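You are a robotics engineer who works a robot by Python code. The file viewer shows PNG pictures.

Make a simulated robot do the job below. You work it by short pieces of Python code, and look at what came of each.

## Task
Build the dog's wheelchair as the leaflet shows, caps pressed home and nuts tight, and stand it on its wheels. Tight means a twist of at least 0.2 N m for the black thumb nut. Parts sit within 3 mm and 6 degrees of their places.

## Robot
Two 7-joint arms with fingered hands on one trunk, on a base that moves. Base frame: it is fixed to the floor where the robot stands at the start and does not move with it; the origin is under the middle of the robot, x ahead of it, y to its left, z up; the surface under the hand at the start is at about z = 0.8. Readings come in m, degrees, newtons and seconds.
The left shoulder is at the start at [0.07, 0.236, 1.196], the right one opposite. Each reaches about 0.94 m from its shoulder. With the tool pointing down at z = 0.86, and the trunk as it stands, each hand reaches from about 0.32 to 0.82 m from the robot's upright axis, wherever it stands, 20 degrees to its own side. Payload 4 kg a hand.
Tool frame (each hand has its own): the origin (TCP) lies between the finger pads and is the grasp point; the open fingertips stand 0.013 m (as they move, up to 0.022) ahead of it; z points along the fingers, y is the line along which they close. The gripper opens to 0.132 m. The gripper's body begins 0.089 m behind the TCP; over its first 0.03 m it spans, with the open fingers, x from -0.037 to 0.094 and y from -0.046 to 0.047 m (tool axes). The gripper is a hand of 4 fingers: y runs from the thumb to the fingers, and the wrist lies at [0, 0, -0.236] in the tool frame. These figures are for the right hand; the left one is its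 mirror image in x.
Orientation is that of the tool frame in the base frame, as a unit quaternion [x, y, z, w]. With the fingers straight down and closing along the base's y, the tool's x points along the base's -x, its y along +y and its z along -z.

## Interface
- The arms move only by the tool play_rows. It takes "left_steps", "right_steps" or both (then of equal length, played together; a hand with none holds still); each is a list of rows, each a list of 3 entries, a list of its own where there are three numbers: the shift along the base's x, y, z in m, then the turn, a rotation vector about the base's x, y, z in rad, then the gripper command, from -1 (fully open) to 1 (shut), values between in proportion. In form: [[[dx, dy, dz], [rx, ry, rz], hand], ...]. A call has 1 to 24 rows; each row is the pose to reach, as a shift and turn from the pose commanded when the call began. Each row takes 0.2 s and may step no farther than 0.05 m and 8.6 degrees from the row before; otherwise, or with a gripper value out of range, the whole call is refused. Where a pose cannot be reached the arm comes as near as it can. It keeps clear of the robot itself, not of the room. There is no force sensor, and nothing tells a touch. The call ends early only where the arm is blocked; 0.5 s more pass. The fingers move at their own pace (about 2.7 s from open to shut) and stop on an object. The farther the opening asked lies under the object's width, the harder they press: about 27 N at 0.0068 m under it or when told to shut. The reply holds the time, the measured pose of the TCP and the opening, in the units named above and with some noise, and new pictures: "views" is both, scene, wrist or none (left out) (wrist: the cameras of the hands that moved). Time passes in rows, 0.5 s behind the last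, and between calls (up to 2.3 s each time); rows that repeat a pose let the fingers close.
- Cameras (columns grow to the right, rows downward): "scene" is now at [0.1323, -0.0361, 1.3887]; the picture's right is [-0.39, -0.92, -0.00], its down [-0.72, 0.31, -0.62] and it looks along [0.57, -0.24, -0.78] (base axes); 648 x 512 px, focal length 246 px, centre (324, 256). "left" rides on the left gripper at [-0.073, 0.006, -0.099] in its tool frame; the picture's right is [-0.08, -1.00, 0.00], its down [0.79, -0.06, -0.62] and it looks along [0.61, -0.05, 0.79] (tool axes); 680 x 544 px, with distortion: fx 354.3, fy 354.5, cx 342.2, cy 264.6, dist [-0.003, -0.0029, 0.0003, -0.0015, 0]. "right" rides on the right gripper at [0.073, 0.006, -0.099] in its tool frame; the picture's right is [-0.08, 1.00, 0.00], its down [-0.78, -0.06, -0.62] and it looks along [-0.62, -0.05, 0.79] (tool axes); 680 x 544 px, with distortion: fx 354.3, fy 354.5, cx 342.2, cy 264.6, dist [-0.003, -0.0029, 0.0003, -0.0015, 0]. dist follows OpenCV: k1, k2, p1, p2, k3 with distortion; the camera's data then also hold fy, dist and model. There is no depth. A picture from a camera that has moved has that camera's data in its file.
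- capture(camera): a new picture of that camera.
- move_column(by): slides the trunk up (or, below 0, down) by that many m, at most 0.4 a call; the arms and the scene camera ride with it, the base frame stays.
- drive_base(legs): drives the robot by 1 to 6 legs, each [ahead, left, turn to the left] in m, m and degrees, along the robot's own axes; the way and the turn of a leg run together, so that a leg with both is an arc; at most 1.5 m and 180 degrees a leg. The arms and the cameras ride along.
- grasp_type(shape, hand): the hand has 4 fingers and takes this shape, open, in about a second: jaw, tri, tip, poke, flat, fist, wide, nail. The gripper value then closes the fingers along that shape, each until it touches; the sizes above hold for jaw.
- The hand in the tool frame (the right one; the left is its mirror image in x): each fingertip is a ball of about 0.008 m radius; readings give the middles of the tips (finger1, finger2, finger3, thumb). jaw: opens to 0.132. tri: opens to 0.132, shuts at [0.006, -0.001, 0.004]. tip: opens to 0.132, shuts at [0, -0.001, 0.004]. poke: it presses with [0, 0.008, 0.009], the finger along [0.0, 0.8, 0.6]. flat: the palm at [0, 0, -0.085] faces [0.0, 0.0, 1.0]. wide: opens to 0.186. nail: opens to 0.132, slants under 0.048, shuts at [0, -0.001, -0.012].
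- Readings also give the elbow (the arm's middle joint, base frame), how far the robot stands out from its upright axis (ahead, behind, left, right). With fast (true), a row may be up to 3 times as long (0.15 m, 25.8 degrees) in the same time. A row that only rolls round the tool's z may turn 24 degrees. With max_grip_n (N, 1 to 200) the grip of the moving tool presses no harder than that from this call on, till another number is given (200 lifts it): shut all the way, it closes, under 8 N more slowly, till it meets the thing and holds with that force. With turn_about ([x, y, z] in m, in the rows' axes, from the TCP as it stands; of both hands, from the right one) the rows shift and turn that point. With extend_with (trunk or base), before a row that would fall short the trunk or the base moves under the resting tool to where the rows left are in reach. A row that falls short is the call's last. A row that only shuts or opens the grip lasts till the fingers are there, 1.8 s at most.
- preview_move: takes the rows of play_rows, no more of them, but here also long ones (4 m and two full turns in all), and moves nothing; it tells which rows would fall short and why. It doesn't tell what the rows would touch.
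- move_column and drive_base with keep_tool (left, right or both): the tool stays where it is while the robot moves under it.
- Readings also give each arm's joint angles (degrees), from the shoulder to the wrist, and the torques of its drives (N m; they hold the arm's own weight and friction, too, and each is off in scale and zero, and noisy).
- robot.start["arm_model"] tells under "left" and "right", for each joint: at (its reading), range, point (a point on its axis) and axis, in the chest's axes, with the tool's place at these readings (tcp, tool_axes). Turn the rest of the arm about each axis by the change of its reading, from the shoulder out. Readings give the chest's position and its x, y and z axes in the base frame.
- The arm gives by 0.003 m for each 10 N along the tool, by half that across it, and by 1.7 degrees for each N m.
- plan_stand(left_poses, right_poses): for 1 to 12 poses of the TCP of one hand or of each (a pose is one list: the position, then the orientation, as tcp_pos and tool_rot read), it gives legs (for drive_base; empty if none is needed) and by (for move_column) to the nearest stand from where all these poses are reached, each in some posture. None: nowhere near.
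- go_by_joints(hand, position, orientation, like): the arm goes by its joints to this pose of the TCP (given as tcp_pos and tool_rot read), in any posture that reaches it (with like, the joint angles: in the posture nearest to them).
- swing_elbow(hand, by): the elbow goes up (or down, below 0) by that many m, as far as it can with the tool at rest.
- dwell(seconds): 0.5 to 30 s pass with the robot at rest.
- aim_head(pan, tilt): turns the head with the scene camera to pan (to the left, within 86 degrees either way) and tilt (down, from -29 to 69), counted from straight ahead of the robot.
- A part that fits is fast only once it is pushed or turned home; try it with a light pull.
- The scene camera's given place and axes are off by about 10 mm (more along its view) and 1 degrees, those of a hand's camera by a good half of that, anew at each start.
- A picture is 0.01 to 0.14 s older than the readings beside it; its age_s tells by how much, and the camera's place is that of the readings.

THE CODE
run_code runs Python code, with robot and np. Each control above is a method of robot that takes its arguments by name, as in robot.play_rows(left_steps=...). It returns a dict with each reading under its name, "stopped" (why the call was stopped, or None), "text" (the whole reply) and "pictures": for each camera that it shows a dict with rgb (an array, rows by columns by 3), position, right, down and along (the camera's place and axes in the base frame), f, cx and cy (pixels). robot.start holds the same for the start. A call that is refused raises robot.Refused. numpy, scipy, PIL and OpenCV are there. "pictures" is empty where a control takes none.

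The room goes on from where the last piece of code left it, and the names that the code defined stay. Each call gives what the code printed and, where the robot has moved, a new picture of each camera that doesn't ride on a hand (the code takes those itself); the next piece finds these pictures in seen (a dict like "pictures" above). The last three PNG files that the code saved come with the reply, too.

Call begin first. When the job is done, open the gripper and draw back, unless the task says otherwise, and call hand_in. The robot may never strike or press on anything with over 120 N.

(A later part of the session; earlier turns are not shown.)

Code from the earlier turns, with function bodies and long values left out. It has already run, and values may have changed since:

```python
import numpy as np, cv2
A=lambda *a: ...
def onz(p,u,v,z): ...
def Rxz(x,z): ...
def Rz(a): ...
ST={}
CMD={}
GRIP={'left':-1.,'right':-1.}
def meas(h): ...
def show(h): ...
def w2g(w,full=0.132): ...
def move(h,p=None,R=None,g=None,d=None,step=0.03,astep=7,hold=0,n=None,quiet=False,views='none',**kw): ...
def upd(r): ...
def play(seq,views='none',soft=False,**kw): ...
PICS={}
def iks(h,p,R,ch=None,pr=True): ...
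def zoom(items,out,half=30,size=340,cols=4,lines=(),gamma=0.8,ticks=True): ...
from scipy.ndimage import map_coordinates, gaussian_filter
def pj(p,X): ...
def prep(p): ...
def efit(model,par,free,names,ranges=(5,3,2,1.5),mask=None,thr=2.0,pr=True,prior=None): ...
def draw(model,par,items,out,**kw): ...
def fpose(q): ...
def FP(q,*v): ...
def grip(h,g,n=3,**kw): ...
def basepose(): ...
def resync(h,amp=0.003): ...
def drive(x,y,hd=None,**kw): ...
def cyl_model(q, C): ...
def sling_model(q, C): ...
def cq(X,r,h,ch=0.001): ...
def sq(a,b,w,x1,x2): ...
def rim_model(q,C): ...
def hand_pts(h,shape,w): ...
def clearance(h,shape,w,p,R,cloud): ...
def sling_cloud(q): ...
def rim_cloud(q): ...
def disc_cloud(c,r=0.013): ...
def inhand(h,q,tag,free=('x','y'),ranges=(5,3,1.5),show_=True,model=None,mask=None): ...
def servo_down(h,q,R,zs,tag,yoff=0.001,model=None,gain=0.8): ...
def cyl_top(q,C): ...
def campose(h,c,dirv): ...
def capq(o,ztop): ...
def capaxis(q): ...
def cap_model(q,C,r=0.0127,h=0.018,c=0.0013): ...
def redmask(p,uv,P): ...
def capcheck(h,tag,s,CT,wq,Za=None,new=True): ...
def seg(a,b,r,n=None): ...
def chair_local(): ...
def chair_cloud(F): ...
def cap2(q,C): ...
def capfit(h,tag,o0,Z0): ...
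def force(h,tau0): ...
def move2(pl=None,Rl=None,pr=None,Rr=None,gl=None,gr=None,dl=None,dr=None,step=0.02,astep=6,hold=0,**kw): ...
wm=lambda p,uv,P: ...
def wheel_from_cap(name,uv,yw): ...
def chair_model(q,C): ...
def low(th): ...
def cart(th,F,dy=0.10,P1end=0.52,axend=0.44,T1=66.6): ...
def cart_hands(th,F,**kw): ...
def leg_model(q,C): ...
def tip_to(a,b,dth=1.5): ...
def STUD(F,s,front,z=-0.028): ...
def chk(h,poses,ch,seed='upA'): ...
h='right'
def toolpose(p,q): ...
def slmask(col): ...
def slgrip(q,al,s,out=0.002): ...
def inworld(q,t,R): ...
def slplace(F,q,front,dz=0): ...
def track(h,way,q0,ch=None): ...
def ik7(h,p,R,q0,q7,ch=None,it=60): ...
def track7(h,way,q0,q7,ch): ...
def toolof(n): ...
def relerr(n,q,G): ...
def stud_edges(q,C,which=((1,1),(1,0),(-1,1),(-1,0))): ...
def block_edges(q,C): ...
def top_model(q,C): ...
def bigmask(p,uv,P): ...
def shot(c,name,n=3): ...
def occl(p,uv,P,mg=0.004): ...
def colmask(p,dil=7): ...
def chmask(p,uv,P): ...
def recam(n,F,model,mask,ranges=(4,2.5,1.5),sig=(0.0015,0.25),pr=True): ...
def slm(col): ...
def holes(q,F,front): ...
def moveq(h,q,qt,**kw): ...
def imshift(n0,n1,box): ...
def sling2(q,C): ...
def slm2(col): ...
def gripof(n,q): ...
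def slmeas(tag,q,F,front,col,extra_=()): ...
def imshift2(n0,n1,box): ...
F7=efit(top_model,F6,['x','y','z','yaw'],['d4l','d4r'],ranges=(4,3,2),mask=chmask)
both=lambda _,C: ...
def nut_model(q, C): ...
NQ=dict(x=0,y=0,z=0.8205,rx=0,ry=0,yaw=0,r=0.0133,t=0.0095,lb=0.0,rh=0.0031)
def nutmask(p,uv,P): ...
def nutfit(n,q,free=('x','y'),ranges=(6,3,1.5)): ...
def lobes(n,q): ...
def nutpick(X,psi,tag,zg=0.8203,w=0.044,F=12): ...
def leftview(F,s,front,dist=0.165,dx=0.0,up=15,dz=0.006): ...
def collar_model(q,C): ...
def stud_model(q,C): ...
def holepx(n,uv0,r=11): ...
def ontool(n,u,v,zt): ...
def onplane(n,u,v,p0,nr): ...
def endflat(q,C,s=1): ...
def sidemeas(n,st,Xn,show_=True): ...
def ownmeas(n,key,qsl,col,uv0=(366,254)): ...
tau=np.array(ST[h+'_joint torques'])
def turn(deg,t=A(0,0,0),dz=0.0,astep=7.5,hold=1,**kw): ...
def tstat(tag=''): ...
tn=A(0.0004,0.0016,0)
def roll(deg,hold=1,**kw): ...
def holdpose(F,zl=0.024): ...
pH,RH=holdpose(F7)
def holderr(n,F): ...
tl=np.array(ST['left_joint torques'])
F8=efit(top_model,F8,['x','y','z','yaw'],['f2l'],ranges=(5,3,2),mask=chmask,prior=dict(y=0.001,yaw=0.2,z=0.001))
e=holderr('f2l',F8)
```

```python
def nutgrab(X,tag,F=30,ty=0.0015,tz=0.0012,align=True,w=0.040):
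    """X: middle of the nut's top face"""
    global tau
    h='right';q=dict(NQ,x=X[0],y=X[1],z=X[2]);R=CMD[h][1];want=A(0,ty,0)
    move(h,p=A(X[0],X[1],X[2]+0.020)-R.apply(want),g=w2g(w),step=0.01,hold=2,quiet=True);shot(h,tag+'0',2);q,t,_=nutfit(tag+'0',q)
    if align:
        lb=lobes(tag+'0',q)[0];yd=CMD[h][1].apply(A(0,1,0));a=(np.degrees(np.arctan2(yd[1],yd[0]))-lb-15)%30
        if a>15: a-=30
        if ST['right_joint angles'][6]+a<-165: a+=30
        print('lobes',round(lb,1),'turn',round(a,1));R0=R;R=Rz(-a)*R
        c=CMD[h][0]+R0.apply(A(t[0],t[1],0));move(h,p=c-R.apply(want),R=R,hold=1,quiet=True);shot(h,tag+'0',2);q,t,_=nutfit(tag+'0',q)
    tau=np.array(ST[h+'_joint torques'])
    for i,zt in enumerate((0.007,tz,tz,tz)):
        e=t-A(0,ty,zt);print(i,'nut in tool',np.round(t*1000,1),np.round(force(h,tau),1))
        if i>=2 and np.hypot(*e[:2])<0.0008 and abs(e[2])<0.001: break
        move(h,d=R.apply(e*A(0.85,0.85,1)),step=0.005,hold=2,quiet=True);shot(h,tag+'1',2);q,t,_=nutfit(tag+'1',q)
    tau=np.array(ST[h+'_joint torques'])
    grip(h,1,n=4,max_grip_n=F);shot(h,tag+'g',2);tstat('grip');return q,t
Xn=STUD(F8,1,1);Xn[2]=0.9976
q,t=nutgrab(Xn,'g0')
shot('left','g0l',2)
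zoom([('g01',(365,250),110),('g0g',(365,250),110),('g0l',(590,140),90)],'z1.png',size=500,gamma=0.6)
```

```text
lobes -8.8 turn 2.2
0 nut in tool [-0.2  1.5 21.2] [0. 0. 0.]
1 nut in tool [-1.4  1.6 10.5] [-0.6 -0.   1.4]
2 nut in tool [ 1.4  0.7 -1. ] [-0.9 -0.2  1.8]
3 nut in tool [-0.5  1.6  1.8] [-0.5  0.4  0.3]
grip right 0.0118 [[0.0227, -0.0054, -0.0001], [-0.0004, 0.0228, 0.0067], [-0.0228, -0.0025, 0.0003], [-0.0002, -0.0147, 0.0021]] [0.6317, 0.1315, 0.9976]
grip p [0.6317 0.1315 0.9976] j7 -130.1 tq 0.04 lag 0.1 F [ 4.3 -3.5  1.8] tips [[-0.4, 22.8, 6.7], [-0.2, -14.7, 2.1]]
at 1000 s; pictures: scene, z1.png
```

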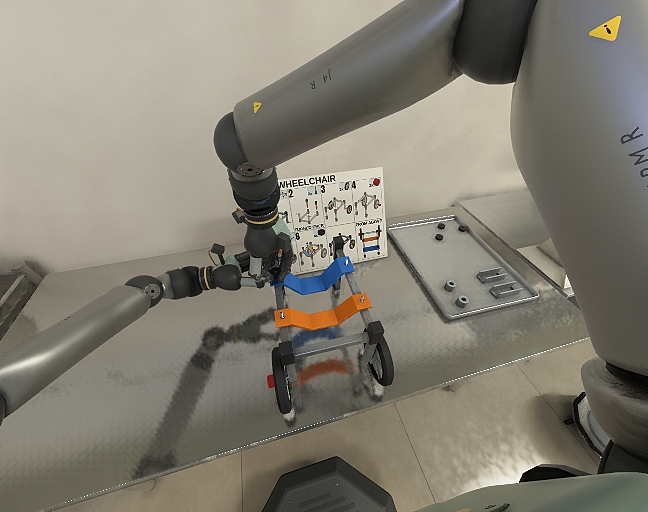

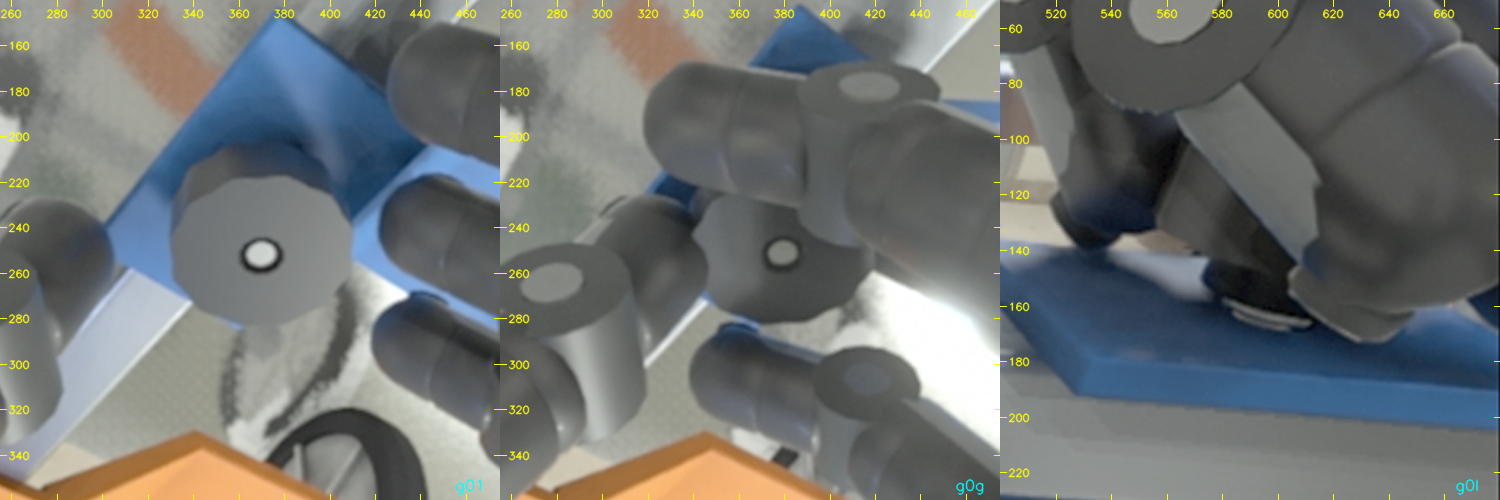

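```python
def studpx(n,uv0=(375,252),r=9):
    g=np.asarray(PICS[n]['rgb'],float).mean(2);u,v=uv0;best=None
    a=np.arange(24)*np.pi/12
    for uu in np.arange(u-16,u+16,0.5):
        for vv in np.arange(v-10,v+10,0.5):
            f=lambda k:map_coordinates(g,[vv+k*0.83*np.sin(a),uu+k*np.cos(a)],order=1).mean()
            sc=min(f(3.5)-f(8.0),2*(f(11.5)-f(8.0)))
            if best is None or sc>best[0]: best=(sc,uu,vv)
    return best[1:]
R=CMD[h][1]
move(h,d=R.apply(A(0,-0.004,0))+A(0,0,-0.0005),step=0.002,hold=2,quiet=True);tstat('shifted');shot(h,'g1r',2);uv=studpx('g1r');print(uv,ontool('g1r',*uv,0.0012))
print(np.round(force('left',tl),1))
tn=A(-0.0005,0.0056,0);its=[];its2=[]
for i in range(6):
    turn(48,tn,-0.00013);tstat(i);shot('left','g2l%d'%i,2);shot(h,'g2r%d'%i,2);its.append(('g2l%d'%i,(595,145),60));its2.append(('g2r%d'%i,(375,250),60))
    if abs(ST['right_joint torques'][6])>0.25: break
zoom(its+its2,'z1.png',size=260,gamma=0.6,cols=len(its))
```

```text
shifted p [0.6303 0.1324 0.9974] j7 -129.7 tq 0.06 lag 0.1 F [ 2.  -1.6  1.8] tips [[-0.4, 25.2, 5.8], [0.2, -12.8, 1.8]]
(np.float64(383.5), np.float64(249.0)) [0.0008 0.0066 0.0012]
[-1.6 -0.6 -0.3]
0 p [0.6344 0.1358 0.9974] j7 -87.9 tq 0.12 lag 0.2 F [ 3.1 -2.6 -0.3] tips [[-0.4, 25.2, 5.8], [0.2, -12.8, 1.8]]
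1 p [0.639  0.1317 0.9978] j7 -44.8 tq 0.07 lag -0.1 F [-0.9 -3.1  2.8] tips [[-0.1, 24.1, 6.0], [0.2, -12.8, 1.8]]
2 p [0.64   0.1264 0.9973] j7 2.8 tq 0.11 lag -0.0 F [-5.7 -2.6  3. ] tips [[-0.1, 24.1, 6.0], [0.2, -12.8, 1.8]]
3 p [0.6383 0.123  0.9986] j7 50.8 tq 0.09 lag -0.2 F [-6.4  0.5  4.5] tips [[-0.1, 24.1, 6.0], [-0.7, -13.1, 2.8]]
4 p [0.6331 0.1199 0.9978] j7 100.1 tq 0.11 lag 0.0 F [-5.1  2.3  1.7] tips [[-0.1, 24.1, 6.0], [-0.7, -13.1, 2.8]]
5 p [0.6285 0.1238 0.9964] j7 148.2 tq 0.11 lag 0.0 F [-2.2  5.1  0.8] tips [[-0.1, 24.1, 6.0], [-0.7, -13.1, 2.8]]
at 1012 s; pictures: scene, z1.png
```

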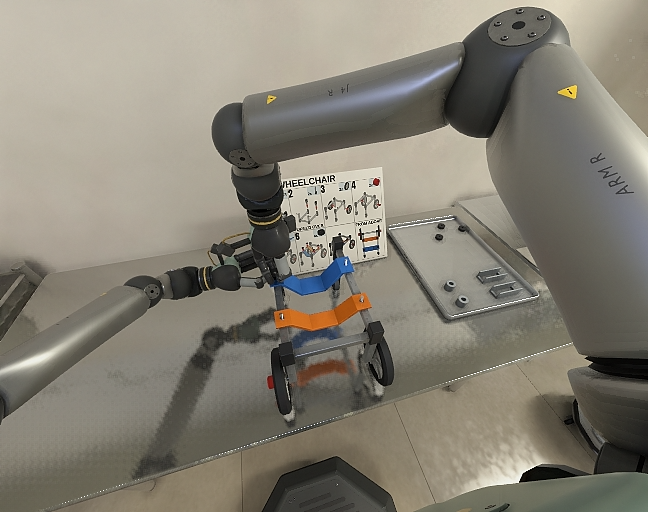

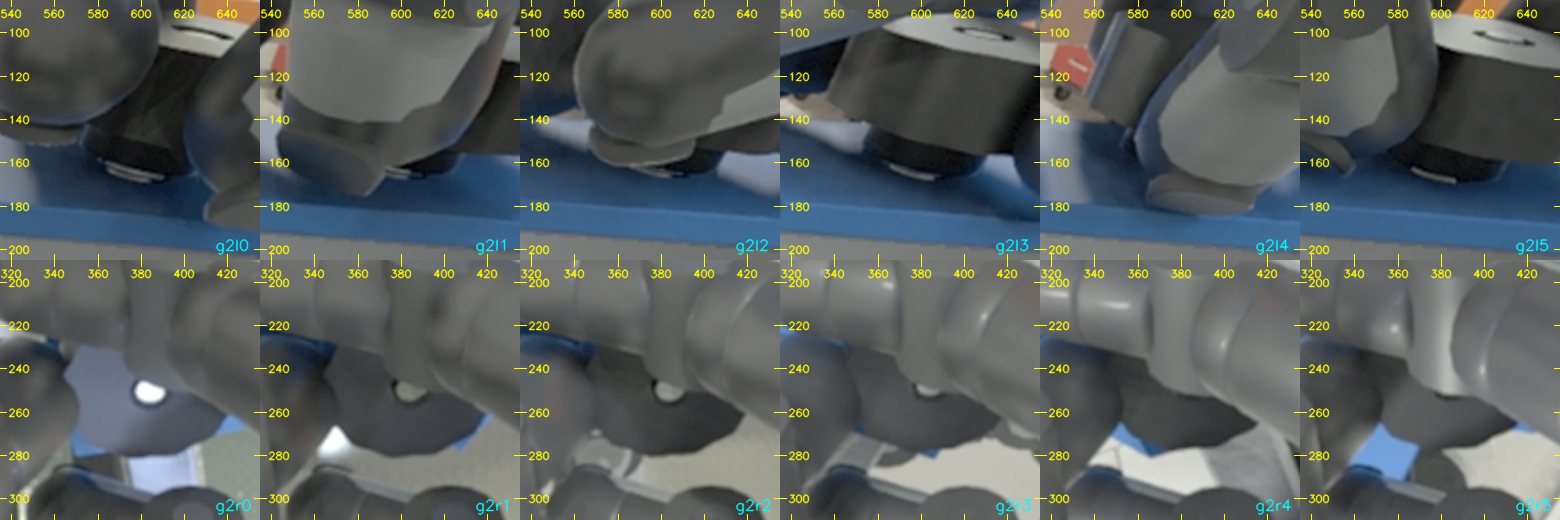

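```python
def release(t,w=0.040,up=0.02):
    """open, while moving the hand's middle back over the nut"""
    h='right';p,R=CMD[h];g=w2g(w);p1=p+R.apply(A(t[0],t[1]-0.0008,0))
    play({h:[(p,R,g)]*2+[(p+(p1-p)*k/3,R,g) for k in(1,2,3)]+[(p1,R,g)]*2})
    if up: move(h,d=A(0,0,up),step=0.008,quiet=True)
release(tn);shot('left','g3l',2)
roll(-300);Xn=STUD(F8,1,1);Xn[2]=0.9970
q,t=nutgrab(Xn,'g4',F=24,ty=0.0035,tz=0.0005,w=0.042)
zoom([('f3l',(595,145),50),('g3l',(595,145),50),('g41',(365,250),110),('g4g',(365,250),110)],'z1.png',size=390,gamma=0.6)
```

```text
lobes 1.3 turn 2.0
0 nut in tool [-0.1  3.1 23.1] [0. 0. 0.]
1 nut in tool [1.2 2.3 6.2] [-0.7 -0.3  2.1]
2 nut in tool [-0.5  3.2  1.7] [-0.4  0.3  0.6]
3 nut in tool [ 0.5  3.6 -0.4] [-0.7  0.4  0.5]
grip right 0.0111 [[0.0228, -0.0036, -0.0003], [0.0001, 0.0241, 0.0051], [-0.0231, -0.0038, -0.0009], [-0.0001, -0.0115, 0.0018]] [0.6296, 0.1326, 0.9959]
grip p [0.6296 0.1326 0.9959] j7 -138.5 tq 0.11 lag -0.0 F [ 3.2 -4.1  1.1] tips [[0.1, 24.1, 5.1], [-0.1, -11.5, 1.8]]
at 1026 s; pictures: scene, z1.png
```

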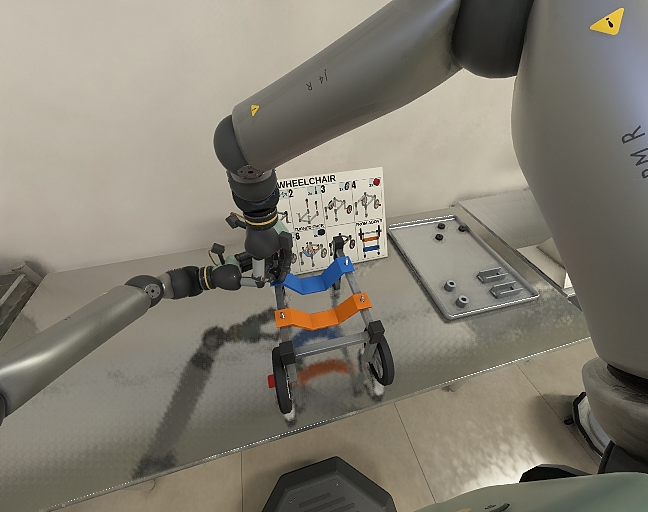

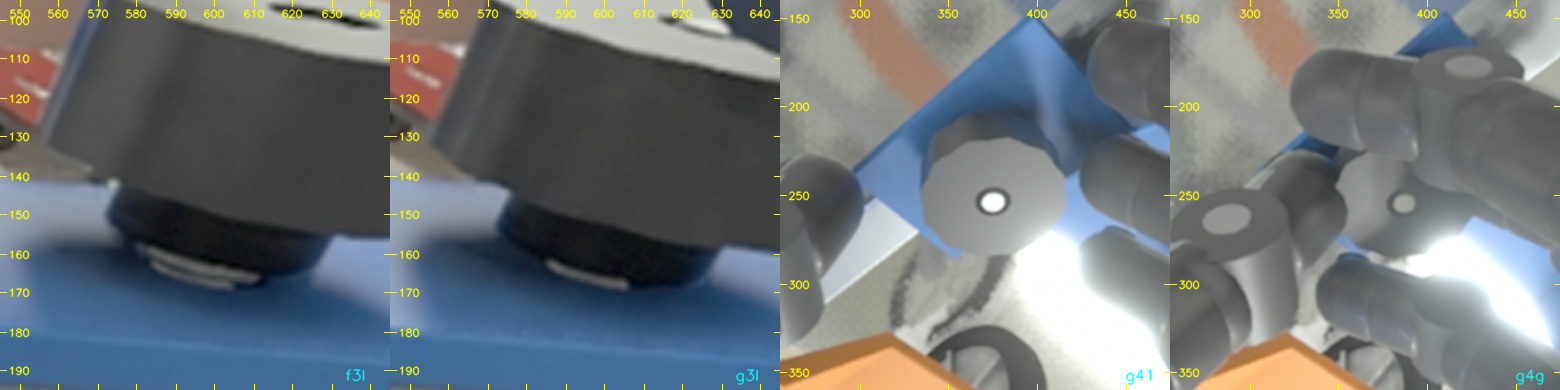

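```python
R=CMD[h][1]
move(h,d=R.apply(A(0,-0.0035,0)),step=0.002,hold=1,quiet=True);tstat('shifted')
tn=A(0.0,0.0068,0);its=[];its2=[];log=[]
for i in range(12):
    turn(24,tn,-0.00006,astep=8);tstat(i);shot('left','g5l%d'%i,1);shot(h,'g5r%d'%i,1);its.append(('g5l%d'%i,(595,145),60));its2.append(('g5r%d'%i,(380,250),60))
    if ST['right_joint torques'][6]>0.22: break
zoom(its[-4:]+its2[-4:],'z1.png',size=380,gamma=0.6,cols=len(its[-4:]))
```

```text
shifted p [0.6286 0.1342 0.9954] j7 -138.0 tq 0.12 lag -0.0 F [ 0.7 -0.5  0.3] tips [[0.7, 25.4, 5.0], [-0.5, -10.5, 1.9]]
0 p [0.631  0.1351 0.9955] j7 -117.1 tq 0.09 lag 0.2 F [-0.7 -1.8  0.1] tips [[0.0, 27.1, 4.6], [-0.6, -9.9, 2.0]]
1 p [0.6344 0.1354 0.9964] j7 -96.2 tq 0.1 lag 0.2 F [-1.8 -2.3  1.9] tips [[-0.1, 25.9, 5.2], [-0.3, -10.4, 3.2]]
2 p [0.6372 0.1364 0.9951] j7 -75.1 tq 0.17 lag 0.1 F [-4.5 -1.8  0.6] tips [[-0.1, 25.9, 5.2], [-0.3, -11.4, 3.3]]
3 p [0.6391 0.1333 0.9964] j7 -53.4 tq 0.13 lag -0.1 F [-7.5 -2.   3.4] tips [[-0.1, 25.9, 5.2], [-0.3, -11.4, 3.3]]
4 p [0.641  0.1308 0.9964] j7 -31.4 tq 0.15 lag -0.0 F [-7.   0.4  2.9] tips [[-0.1, 25.9, 5.2], [-0.3, -11.4, 3.3]]
5 p [0.6422 0.1279 0.9954] j7 -7.9 tq 0.11 lag -0.1 F [-7.5 -1.1  2.3] tips [[-0.4, 24.5, 5.3], [-0.3, -11.4, 3.3]]
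6 p [0.6409 0.1245 0.9966] j7 16.9 tq 0.15 lag -0.4 F [-7.3  1.8  2. ] tips [[-0.4, 24.5, 5.3], [-0.3, -11.4, 3.3]]
7 p [0.6382 0.1216 0.9946] j7 40.8 tq 0.13 lag -0.1 F [-6.5  4.4  0. ] tips [[-0.4, 24.5, 5.3], [-0.3, -11.4, 3.3]]
8 p [0.6356 0.1217 0.9967] j7 65.0 tq 0.09 lag -0.2 F [-5.5  3.5  1.9] tips [[-0.4, 24.5, 5.3], [-0.3, -11.4, 3.3]]
9 p [0.632  0.1204 0.9961] j7 89.5 tq 0.13 lag -0.2 F [-4.8  3.9  1.8] tips [[-0.3, 25.6, 5.4], [-0.3, -11.4, 3.3]]
10 p [0.6277 0.1238 0.9965] j7 113.5 tq 0.38 lag 0.2 F [-1.8  1.5  0.8] tips [[-0.7, 27.2, 6.1], [-0.3, -11.4, 3.3]]
at 1038 s; pictures: scene, z1.png
```

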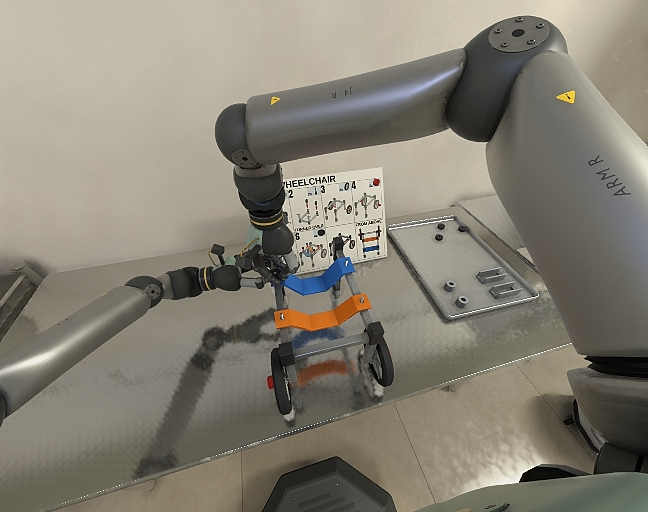

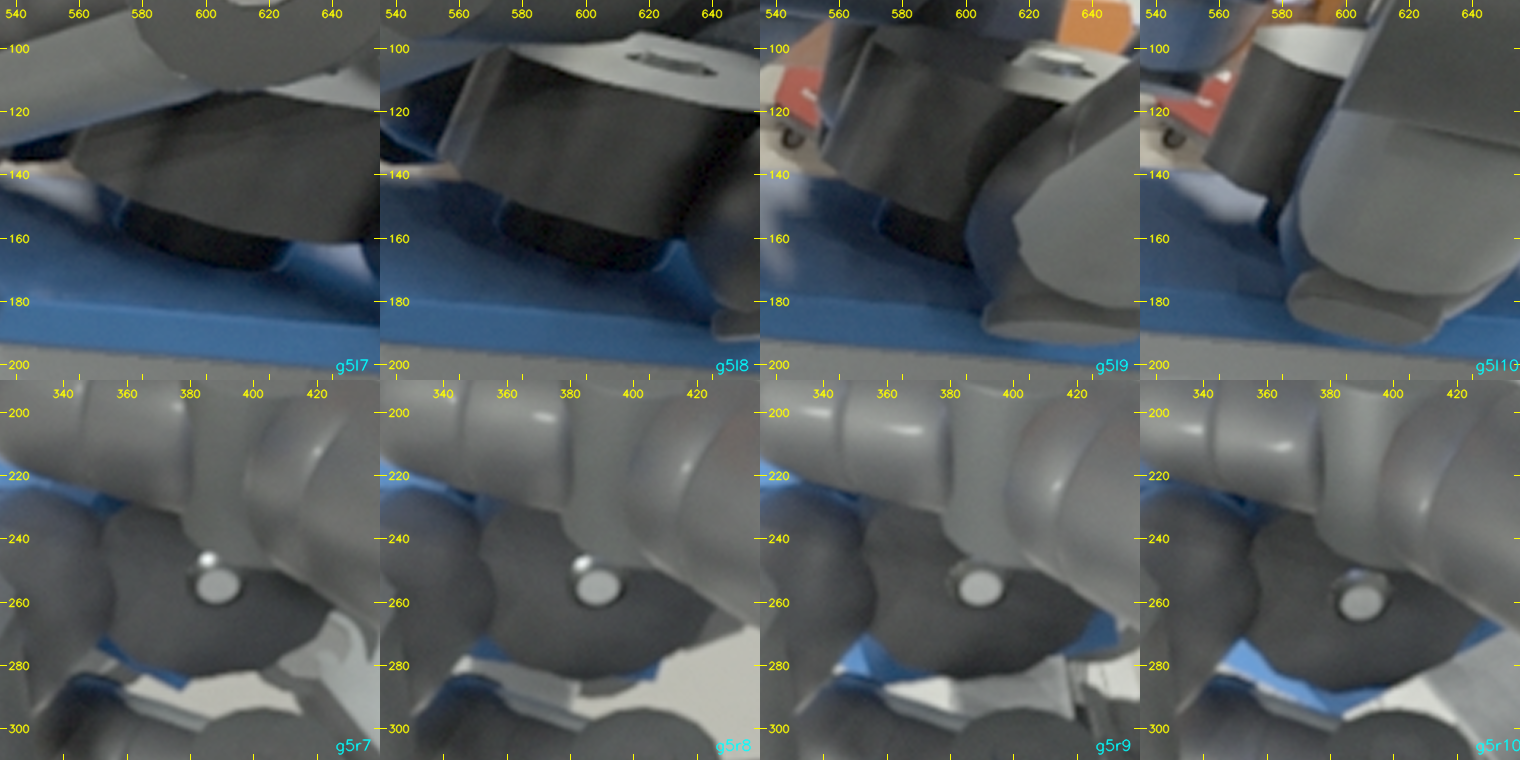

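```python
def tq(n=3):
    v=[]
    for i in range(n): upd(robot.dwell(seconds=0.5));v.append(ST['right_joint torques'][6])
    return v
print(tq());its=[('g5r10',(380,250),60)]
for i in range(4):
    turn(4,tn,0,astep=4);tstat(i);shot(h,'g6r%d'%i,1);its.append(('g6r%d'%i,(380,250),60))
    if ST['right_joint torques'][6]>0.47: break
print(tq(2),np.round(force('left',tl),1))
zoom(its,'z1.png',size=310,gamma=0.6,cols=len(its))
```

```text
[0.33, 0.35, 0.32]
0 p [0.6264 0.1243 0.9969] j7 117.8 tq 0.37 lag 0.8 F [-0.5 -0.3  1. ] tips [[-0.7, 27.2, 6.1], [-0.3, -11.4, 3.3]]
1 p [0.6264 0.1253 0.9951] j7 121.7 tq 0.38 lag 0.8 F [ 0.5 -2.   1.1] tips [[-0.7, 27.2, 6.1], [-0.3, -11.4, 3.3]]
2 p [0.6257 0.1261 0.9962] j7 126.2 tq 0.31 lag 0.3 F [ 2.2 -3.3  0.1] tips [[-0.7, 27.2, 6.1], [0.3, -10.3, 3.1]]
3 p [0.6235 0.1262 0.9948] j7 130.5 tq 0.36 lag 0.6 F [ 4.7 -3.6  2.1] tips [[-0.4, 27.9, 7.4], [-0.1, -7.6, 2.1]]
[0.27, 0.25] [-5.   2.1  2.2]
at 1043 s; pictures: scene, z1.png
```

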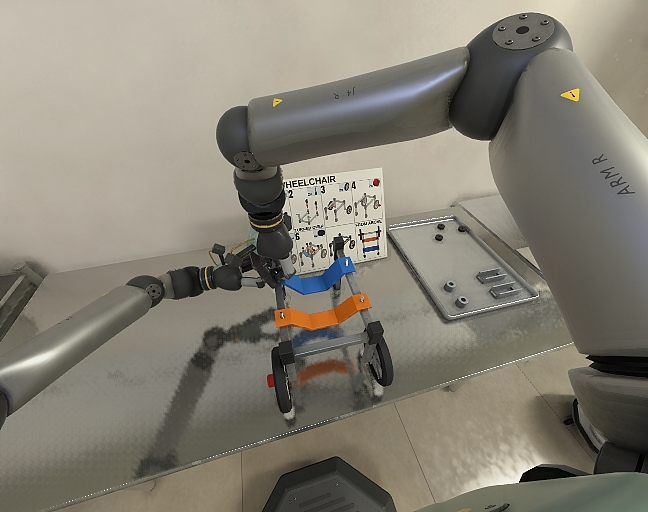

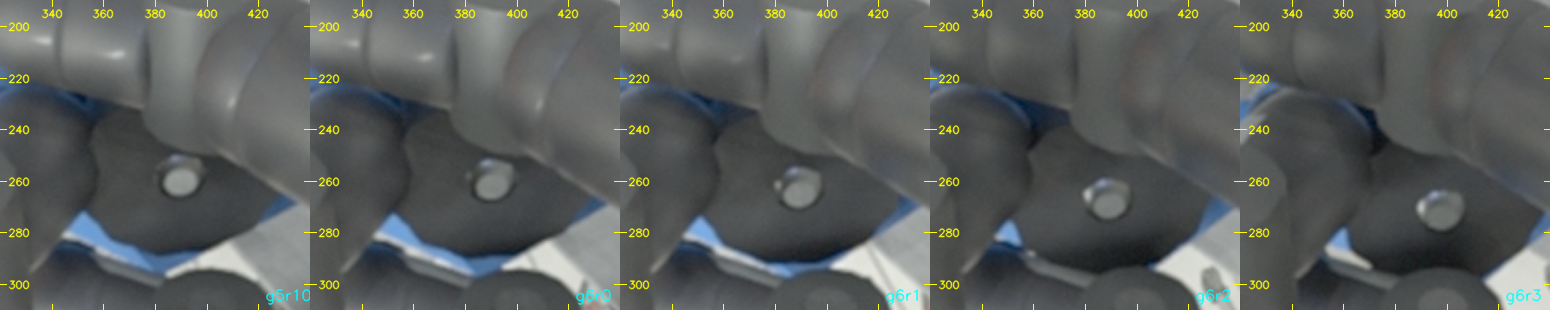

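```python
move(h,d=CMD[h][1].apply(A(-0.001,0,0)),quiet=True)
release(A(-0.001,0.0068,0),w=0.044,up=0.06);shot('left','g7l',2)
def yawof(R): y=R.apply(A(0,1,0));return np.degrees(np.arctan2(y[1],y[0]))
print(yawof(CMD[h][1]),ST['right_joint angles'])
roll(-250);print(yawof(CMD[h][1]),ST['right_joint angles'])
for sh in('tri','tip'):
    upd(robot.grasp_type(shape=sh,hand='right'));GRIP[h]=-1
    for w in(0.044,0.026,0.012):
        p,R=CMD[h];play({h:[(p,R,w2g(w))]*(8 if w>0.04 else 3)},max_grip_n=200);print(sh,w,ST['right_gripper_width'],ST['right_fingertips'])
    shot(h,'sh_'+sh,1)
zoom([('g7l',(595,145),60),('sh_tri',(400,250),200),('sh_tip',(400,250),200)],'z1.png',size=500,gamma=0.6)
```

```text
36.267722747840445 [123.7, 7.6, -114.9, 87.9, -71.1, 33.9, 129.0]
-73.73227725215956 [134.8, 2.0, -131.9, 92.0, -48.3, 43.3, -110.2]
tri 0.044 0.0439 [[0.0234, 0.0298, 0.005], [0.0001, 0.0293, 0.0049], [-0.0231, 0.1028, -0.0119], [-0.0004, -0.0319, 0.0035]]
tri 0.026 0.025 [[0.0219, 0.0201, 0.0046], [-0.0003, 0.0199, 0.0049], [-0.0231, 0.1028, -0.0119], [0.0001, -0.0217, 0.0018]]
tri 0.012 0.0108 [[0.0227, 0.0132, 0.0051], [0.0008, 0.0127, 0.0046], [-0.0232, 0.1021, -0.013], [-0.0002, -0.0148, 0.0038]]
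tip 0.044 0.0442 [[0.0233, 0.102, -0.0118], [0.0002, 0.0309, 0.0051], [-0.0232, 0.1035, -0.0123], [-0.0004, -0.0326, 0.0033]]
tip 0.026 0.0261 [[0.0233, 0.1034, -0.0138], [0.0001, 0.0209, 0.0056], [-0.0222, 0.1001, -0.0099], [0.0, -0.0236, 0.0038]]
tip 0.012 0.0117 [[0.0235, 0.1019, -0.0127], [0.0001, 0.0126, 0.0056], [-0.0226, 0.1017, -0.0122], [-0.0001, -0.0152, 0.0039]]
at 1068 s; pictures: scene, z1.png
```

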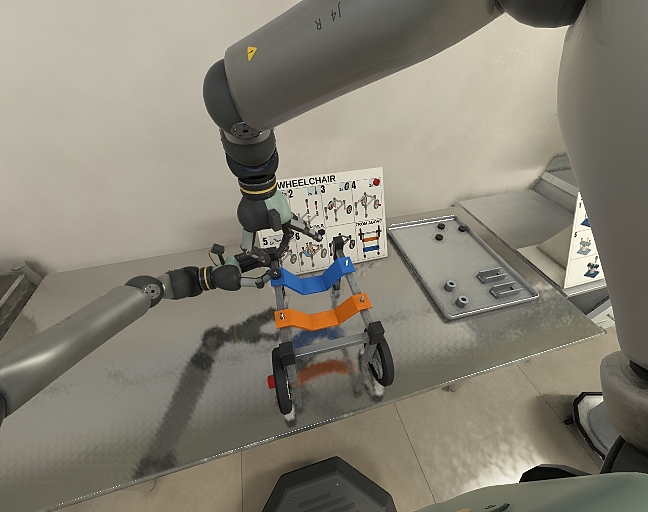

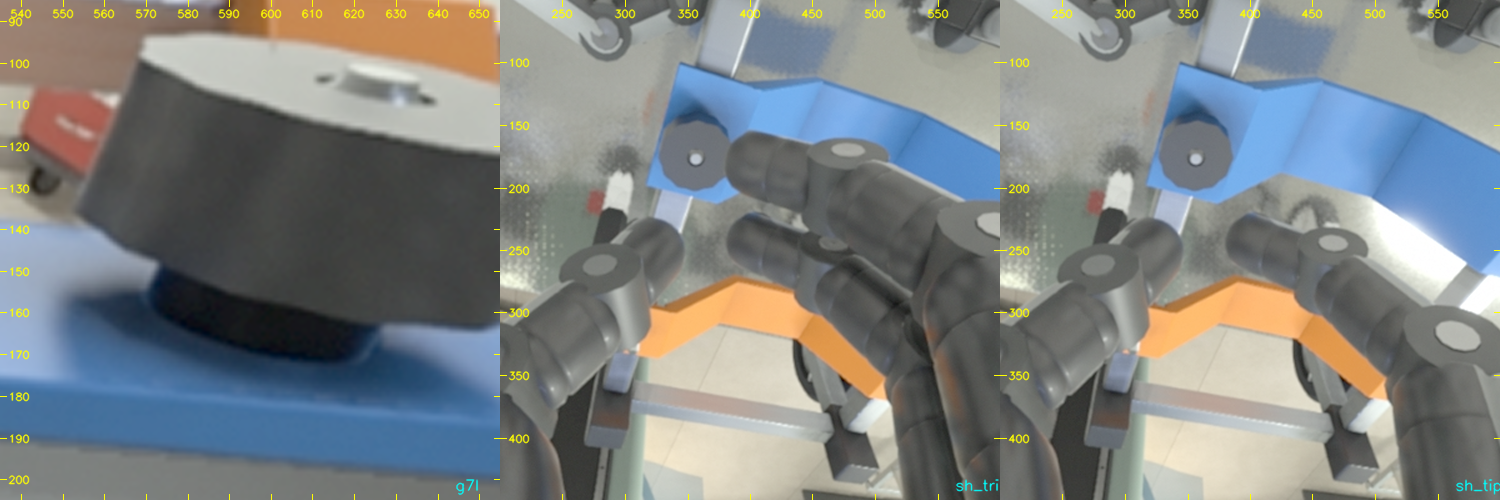

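```python
grip(h,w2g(0.042),n=5)
Xn=STUD(F8,1,1);Xn[2]=0.9962
q,t=nutgrab(Xn,'g8',F=200,ty=-0.0005,tz=0.0,w=0.042)
print(ST['right_fingertips'],yawof(CMD[h][1]));uv=studpx('g8g',(365,255));print(uv,ontool('g8g',*uv,-0.0015))
zoom([('g81',(365,250),110),('g8g',(365,250),110)],'z1.png',size=500,gamma=0.6)
```

```text
grip right 0.0419 [[0.0235, 0.1019, -0.0127], [0.0004, 0.0289, 0.0054], [-0.0226, 0.1017, -0.0122], [0.0002, -0.0306, 0.0037]] [0.6335, 0.1284, 1.0542]
lobes 11.2 turn -9.9
0 nut in tool [ 0.  -0.  19.9] [0. 0. 0.]
1 nut in tool [-1.9 -1.7  8.8] [-0.4  0.1 -0.6]
2 nut in tool [-0.6 -0.4 -1. ] [-0.8  0.2  0.7]
grip right 0.0244 [[0.0229, 0.0849, 0.0003], [0.0005, 0.0183, 0.0028], [-0.0234, 0.087, -0.0005], [0.0, -0.018, 0.0031]] [0.6342, 0.1293, 0.9945]
grip p [0.6342 0.1293 0.9945] j7 -119.9 tq 0.04 lag 0.1 F [ 1.5 -2.3  2. ] tips [[0.5, 18.3, 2.8], [0.0, -18.0, 3.1]]
[[0.0229, 0.0849, 0.0003], [0.0005, 0.0183, 0.0028], [-0.0234, 0.087, -0.0005], [0.0, -0.018, 0.0031]] -63.83984853521749
(np.float64(367.0), np.float64(260.5)) [-0.0015  0.0008 -0.0015]
at 1076 s; pictures: scene, z1.png
```

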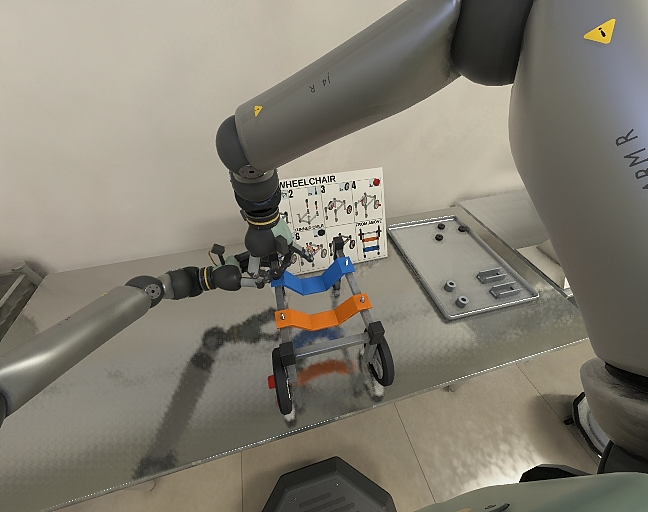

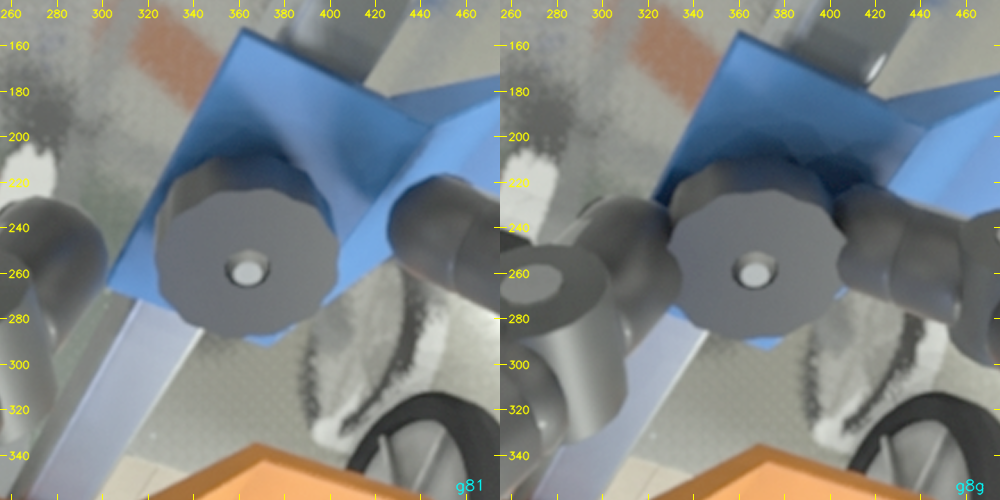

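```python
def tighten(q,tag,tn,nmax=10,lim=0.46,st=3):
    its=[];res=[]
    for i in range(nmax):
        turn(st,tn,0,astep=4);shot(h,tag+str(i),2);q,t,_=nutfit(tag+str(i),q,ranges=(4,2));lb=lobes(tag+str(i),q)
        T_=ST['right_joint torques'][6];res.append(T_)
        print(i,'yaw %.1f'%yawof(meas(h)[1]),'tq',T_,'lobes %.1f (%.2f)'%(lb[0],lb[1]*1000),'nut',np.round(t*1000,1),'F',np.round(force(h,tau),1),'w',ST['right_gripper_width']);its.append((tag+str(i),(365,255),60))
        if T_>lim or abs(t[0])>0.004: break
    zoom(its[-5:],'z1.png',size=310,gamma=0.6,cols=5);return q,t
print(lobes('g8g',nutfit('g8g',q)[0]))
q,t=tighten(q,'g9',A(-0.0005,0.0003,0))
print(tq(3))
```

```text
(np.float64(5.646633986154271), np.float64(0.00010211241450769374), np.float64(0.012839215646395593))
0 yaw -66.8 tq 0.08 lobes 5.9 (0.16) nut [-0.8  1.2 -1.3] F [ 1.9 -3.2  0.8] w 0.0239
1 yaw -69.7 tq 0.07 lobes 9.4 (0.14) nut [-1.   0.4 -1. ] F [ 0.8 -0.7  0.9] w 0.0233
2 yaw -72.8 tq 0.16 lobes 6.6 (0.23) nut [-1.2  0.6  0.1] F [ 0.3 -2.  -0. ] w 0.0221
3 yaw -75.7 tq 0.09 lobes 7.1 (0.11) nut [-0.2  0.6 -1.2] F [ 0.1 -2.1 -0.2] w 0.022
4 yaw -78.7 tq 0.11 lobes 0.1 (0.03) nut [-0.5  0.9 -1.1] F [-0.8 -2.2  0.2] w 0.022
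5 yaw -81.7 tq 0.15 lobes 3.6 (0.09) nut [-0.3  0.8 -1.4] F [-1.1 -2.6  0.4] w 0.022
6 yaw -84.7 tq 0.13 lobes 4.4 (0.13) nut [-0.2  0.9 -1.4] F [-1.5 -2.9  0.6] w 0.022
7 yaw -87.6 tq 0.14 lobes -0.9 (0.14) nut [-0.7  0.8 -1. ] F [-0.1 -2.9  0.8] w 0.022
8 yaw -90.5 tq 0.15 lobes -8.6 (0.18) nut [-0.3  0.9 -1.4] F [-1.5 -2.6  0.8] w 0.022
9 yaw -93.6 tq 0.16 lobes -11.9 (0.23) nut [-0.4  0.4 -1.5] F [-2.2 -2.3  2. ] w 0.022
[0.11, 0.13, 0.11]
at 1084 s; pictures: scene, z1.png
```

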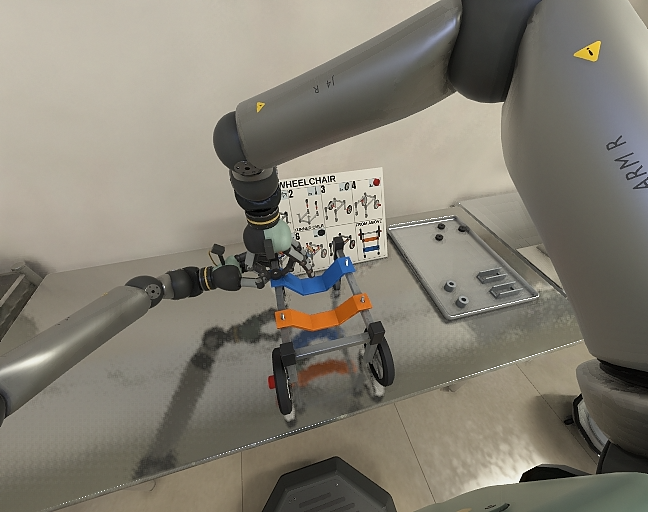

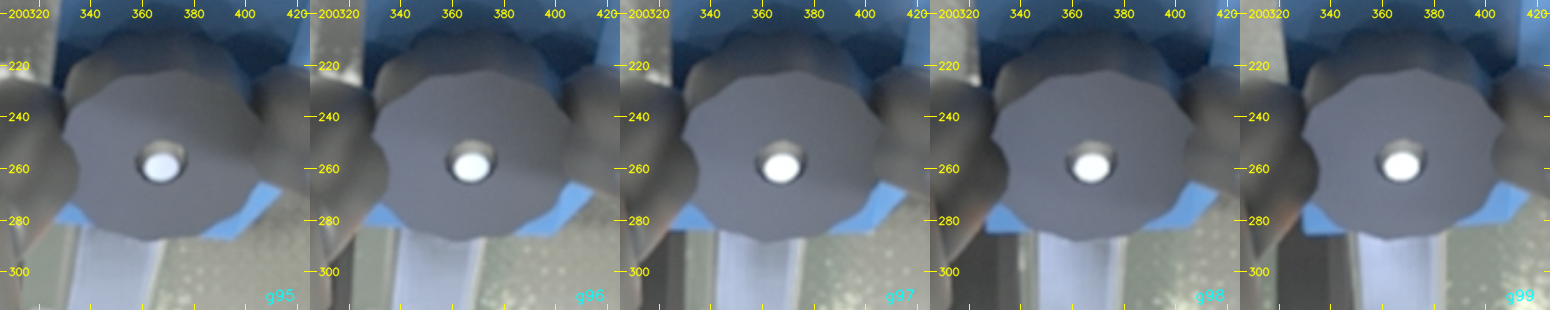

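```python
q,t=tighten(q,'ga',A(-0.0005,0.0003,0),nmax=9,st=6)
print(tq(3))
```

```text
0 yaw -99.6 tq 0.12 lobes 14.0 (0.05) nut [-0.8  0.9 -0.6] F [-2.3 -2.   1.8] w 0.022
1 yaw -105.5 tq 0.12 lobes 2.9 (0.04) nut [-1.2  1.  -0.1] F [-2.2 -2.   3.1] w 0.0221
2 yaw -111.6 tq 0.07 lobes -0.5 (0.19) nut [-0.8  1.4 -0. ] F [-1.8  0.5  4.7] w 0.0223
3 yaw -117.8 tq 0.15 lobes -8.2 (0.16) nut [-1.6  1.7  0.1] F [-1.1  0.3  4.4] w 0.0223
4 yaw -123.5 tq 0.08 lobes -14.6 (0.26) nut [-0.8  0.9 -0.5] F [-2.2 -0.6  3. ] w 0.0228
5 yaw -129.8 tq 0.12 lobes -13.6 (0.07) nut [ 0.2  0.2 -1.3] F [-2.9 -1.2  4.3] w 0.0218
6 yaw -135.4 tq 0.5 lobes -14.3 (0.16) nut [0.3 0.3 0.7] F [-1.9 -2.8  5.5] w 0.0218
[0.46, 0.46, 0.46]
at 1093 s; pictures: scene, z1.png
```

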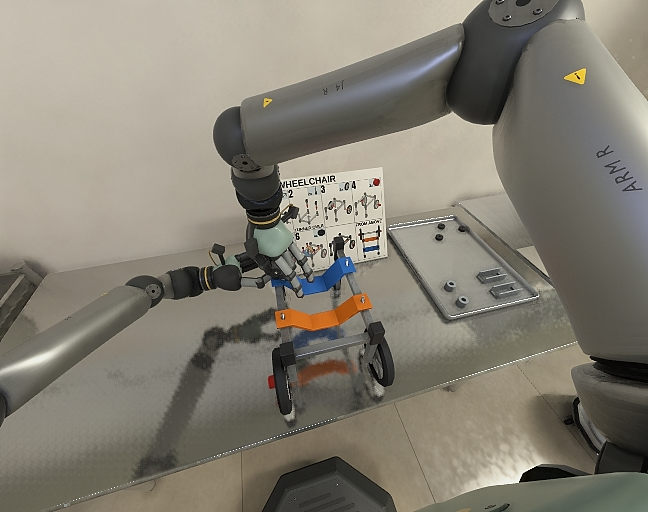

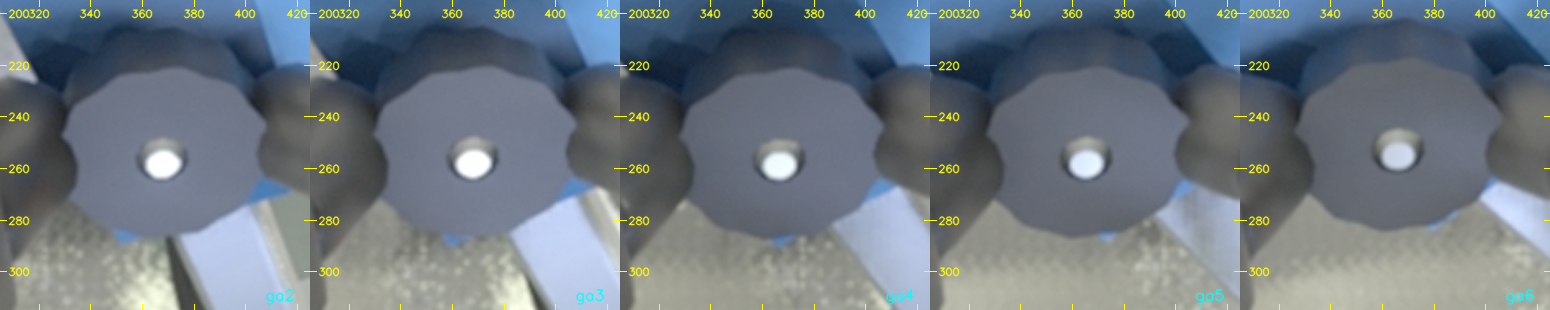

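```python
turn(2,A(-0.0005,0.0003,0),0,astep=2);print(tq(2))
shot(h,'gb0',2);q0,t,_=nutfit('gb0',q);print('held',lobes('gb0',q0),t)
grip(h,w2g(0.042),n=6);shot(h,'gb1',3);q0,t,_=nutfit('gb1',q0);print('open',lobes('gb1',q0),t,tq(1))
move(h,d=A(0,0,0.02),step=0.008,hold=1,quiet=True);shot(h,'gb2',3);q0,t,_=nutfit('gb2',q0);print('up',lobes('gb2',q0),t)
roll(-45);shot(h,'gb3',3);q0,t,_=nutfit('gb3',q0);print('back',lobes('gb3',q0),t)
q,t=nutgrab(Xn,'gc',F=200,ty=0.0,tz=0.0005,w=0.042)
q,t=tighten(q,'gd',A(0,0.0003,0),nmax=6,st=2,lim=0.44);print(tq(2))
```

```text
[0.52, 0.52]
held (np.float64(12.692451714185147), np.float64(9.523021857424248e-05), np.float64(0.012112885759335414)) [ 0.0015  0.0007 -0.0006]
grip right 0.0422 [[0.0233, 0.0999, -0.0104], [-0.0005, 0.0293, 0.005], [-0.0234, 0.1019, -0.0118], [0.0009, -0.031, 0.0036]] [0.6346, 0.1279, 0.9969]
open (np.float64(0.4283129991019527), np.float64(0.00021446883072825967), np.float64(0.013640387275410885)) [-0.0002 -0.0003  0.0002] [0.08]
up (np.float64(2.792174199362357), np.float64(0.00025604061971315484), np.float64(0.013490149649740586)) [0.0003 0.0002 0.02  ]
back (np.float64(0.4309705488937203), np.float64(0.00017508053720582646), np.float64(0.013569817337422643)) [0.0003 0.0003 0.0197]
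lobes 1.6 turn 10.5
0 nut in tool [ 0.5  1.  21.1] [0. 0. 0.]
1 nut in tool [ 0.5 -0.5  6.1] [-0.5 -0.2  1.2]
2 nut in tool [-2.   0.4  1.2] [-0.6 -0.3  1.2]
3 nut in tool [ 0.7 -0.2 -1.2] [-0.6  0.1  0.5]
grip right 0.0206 [[0.0229, 0.08, 0.0037], [0.0, 0.0173, 0.0044], [-0.0235, 0.079, 0.003], [0.0005, -0.019, 0.0031]] [0.6346, 0.1287, 0.997]
grip p [0.6346 0.1287 0.997 ] j7 -85.5 tq 0.15 lag -0.1 F [0.1 0.4 2.4] tips [[0.0, 17.3, 4.4], [0.5, -19.0, 3.1]]
0 yaw -105.4 tq 0.15 lobes -9.9 (0.13) nut [-0.3  0.8  0.5] F [0.3 0.1 2.3] w 0.0206
1 yaw -107.4 tq 0.1 lobes -13.5 (0.26) nut [-1.7  0.6  3.4] F [-0.7 -1.5  4.3] w 0.0206
2 yaw -109.2 tq 0.16 lobes 13.7 (0.13) nut [-0.5  0.3  1.7] F [-0.2 -0.5  5.1] w 0.0206
3 yaw -111.2 tq 0.14 lobes 13.7 (0.26) nut [-0.9  0.4  2.2] F [-0.1 -0.6  4.2] w 0.0206
4 yaw -113.3 tq 0.19 lobes 11.6 (0.25) nut [-1.7  0.5  3.2] F [-0.5 -0.3  5.8] w 0.0206
5 yaw -115.3 tq 0.15 lobes 8.1 (0.31) nut [-0.9  0.7  2.1] F [-0.2  0.8  5.9] w 0.0206
[0.13, 0.11]
at 1112 s; pictures: scene, z1.png
```

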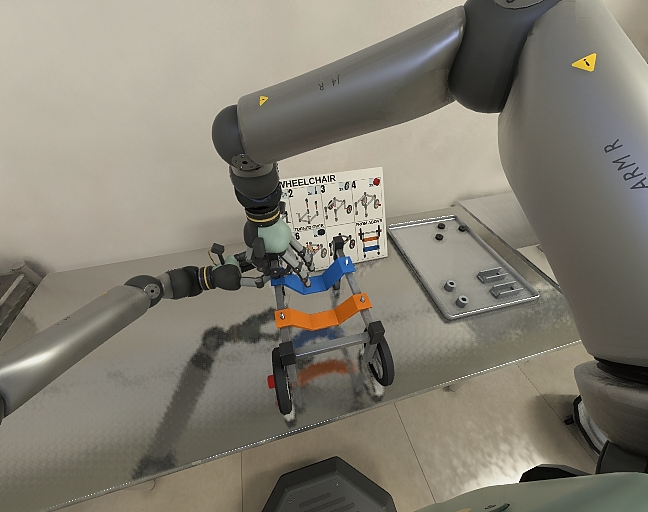

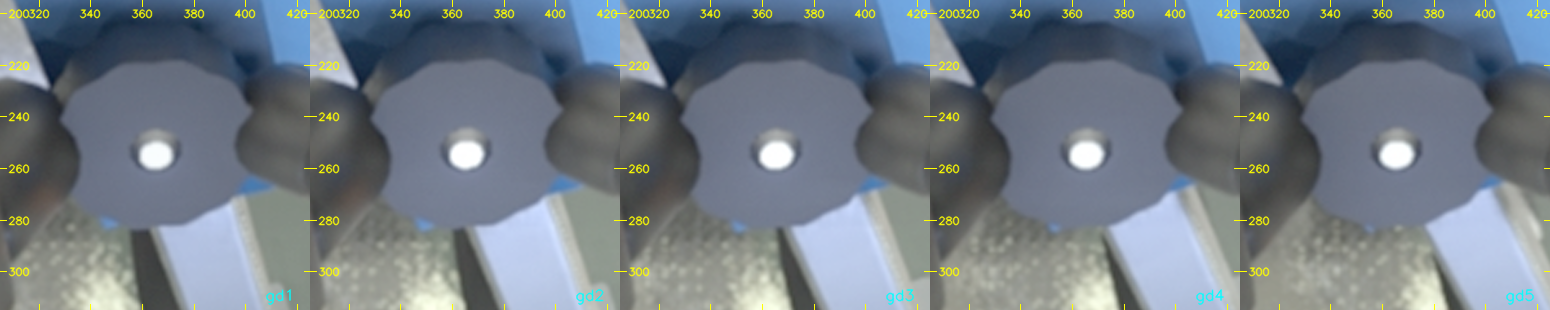

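```python
def lobes2(n,q):
    """lobe angle from the near top crease and far rim, away from the fingers"""
    p=PICS[n];prep(p);o,M=fpose(q);a=np.radians(np.arange(0,360,1.5));rad=np.c_[np.cos(a),np.sin(a),0*a];pt,Rt=toolof(n);xt=Rt.apply(A(1,0,0))
    rs=np.arange(0.0118,0.0148,0.0001);res=[]
    for sg in(1,-1):
        sel=np.where(rad@xt*sg>0.62)[0];out=[]
        for k in sel:
            uv=pj(p,o+rs[:,None]*rad[k]);d=sum(np.gradient(map_coordinates(g,[uv[:,1],uv[:,0]],order=3,prefilter=False))**2 for g in p['_g'])**2;out.append((d*rs).sum()/d.sum())
        out=np.array(out);aa=a[sel];B=np.c_[np.ones_like(aa),np.cos(aa),np.sin(aa),np.cos(12*aa),np.sin(12*aa)];c=np.linalg.lstsq(B,out,rcond=None)[0]
        res+=[round(float(np.degrees(np.arctan2(c[4],c[3]))/12),1),round(float(np.hypot(c[3],c[4])*1000),2)]
    return res
def nutq(n,q,uv0=(366,256)):
    uv=studpx(n,uv0);X=onz(PICS[n],uv[0],uv[1],q['z']+0.0008);return dict(q,x=X[0],y=X[1])
for n in['g81','g8g','g90','g93','g96','g99','ga0','ga1','ga2','ga3','ga4','ga5','ga6','gb0','gb1','gc1','gcg','gd0','gd2','gd5']:
    qq=nutq(n,dict(q,z=0.9962));print(n,round(yawof(toolof(n)[1]),1),lobes2(n,qq))
zoom([(n,(365,255),55) for n in('ga4','ga5','ga6','gb0','gb1','gc1','gcg','gd0')],'z1.png',size=390,gamma=0.6,cols=4)
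```

```text
g81 -63.8 [10.9, 0.25, 10.8, 0.31]
g8g -63.9 [12.2, 0.27, 11.3, 0.23]
g90 -66.7 [10.2, 0.27, 9.7, 0.33]
g93 -75.7 [5.4, 0.11, 3.8, 0.21]
g96 -84.6 [-6.2, 0.24, -4.0, 0.3]
g99 -93.5 [3.6, 0.11, -6.2, 0.34]
ga0 -99.7 [13.3, 0.03, 0.6, 0.36]
ga1 -105.6 [8.5, 0.31, 11.2, 0.3]
ga2 -111.6 [9.2, 0.27, 8.3, 0.15]
ga3 -117.7 [-8.5, 0.26, -10.2, 0.2]
ga4 -123.6 [-14.1, 0.26, -14.6, 0.33]
ga5 -129.9 [10.2, 0.26, 10.5, 0.17]
ga6 -135.2 [4.1, 0.26, 4.1, 0.3]
gb0 -136.8 [2.8, 0.27, 1.9, 0.29]
gb1 -137.7 [2.8, 0.23, 1.9, 0.26]
gc1 -103.5 [-6.1, 0.15, -12.8, 0.26]
gcg -103.4 [-14.2, 0.43, -11.9, 0.44]
gd0 -105.2 [13.6, 0.31, -14.8, 0.09]
gd2 -109.1 [13.6, 0.18, -10.6, 0.25]
gd5 -115.3 [-11.0, 0.25, -11.6, 0.31]
at 1112 s; pictures: z1.png
```

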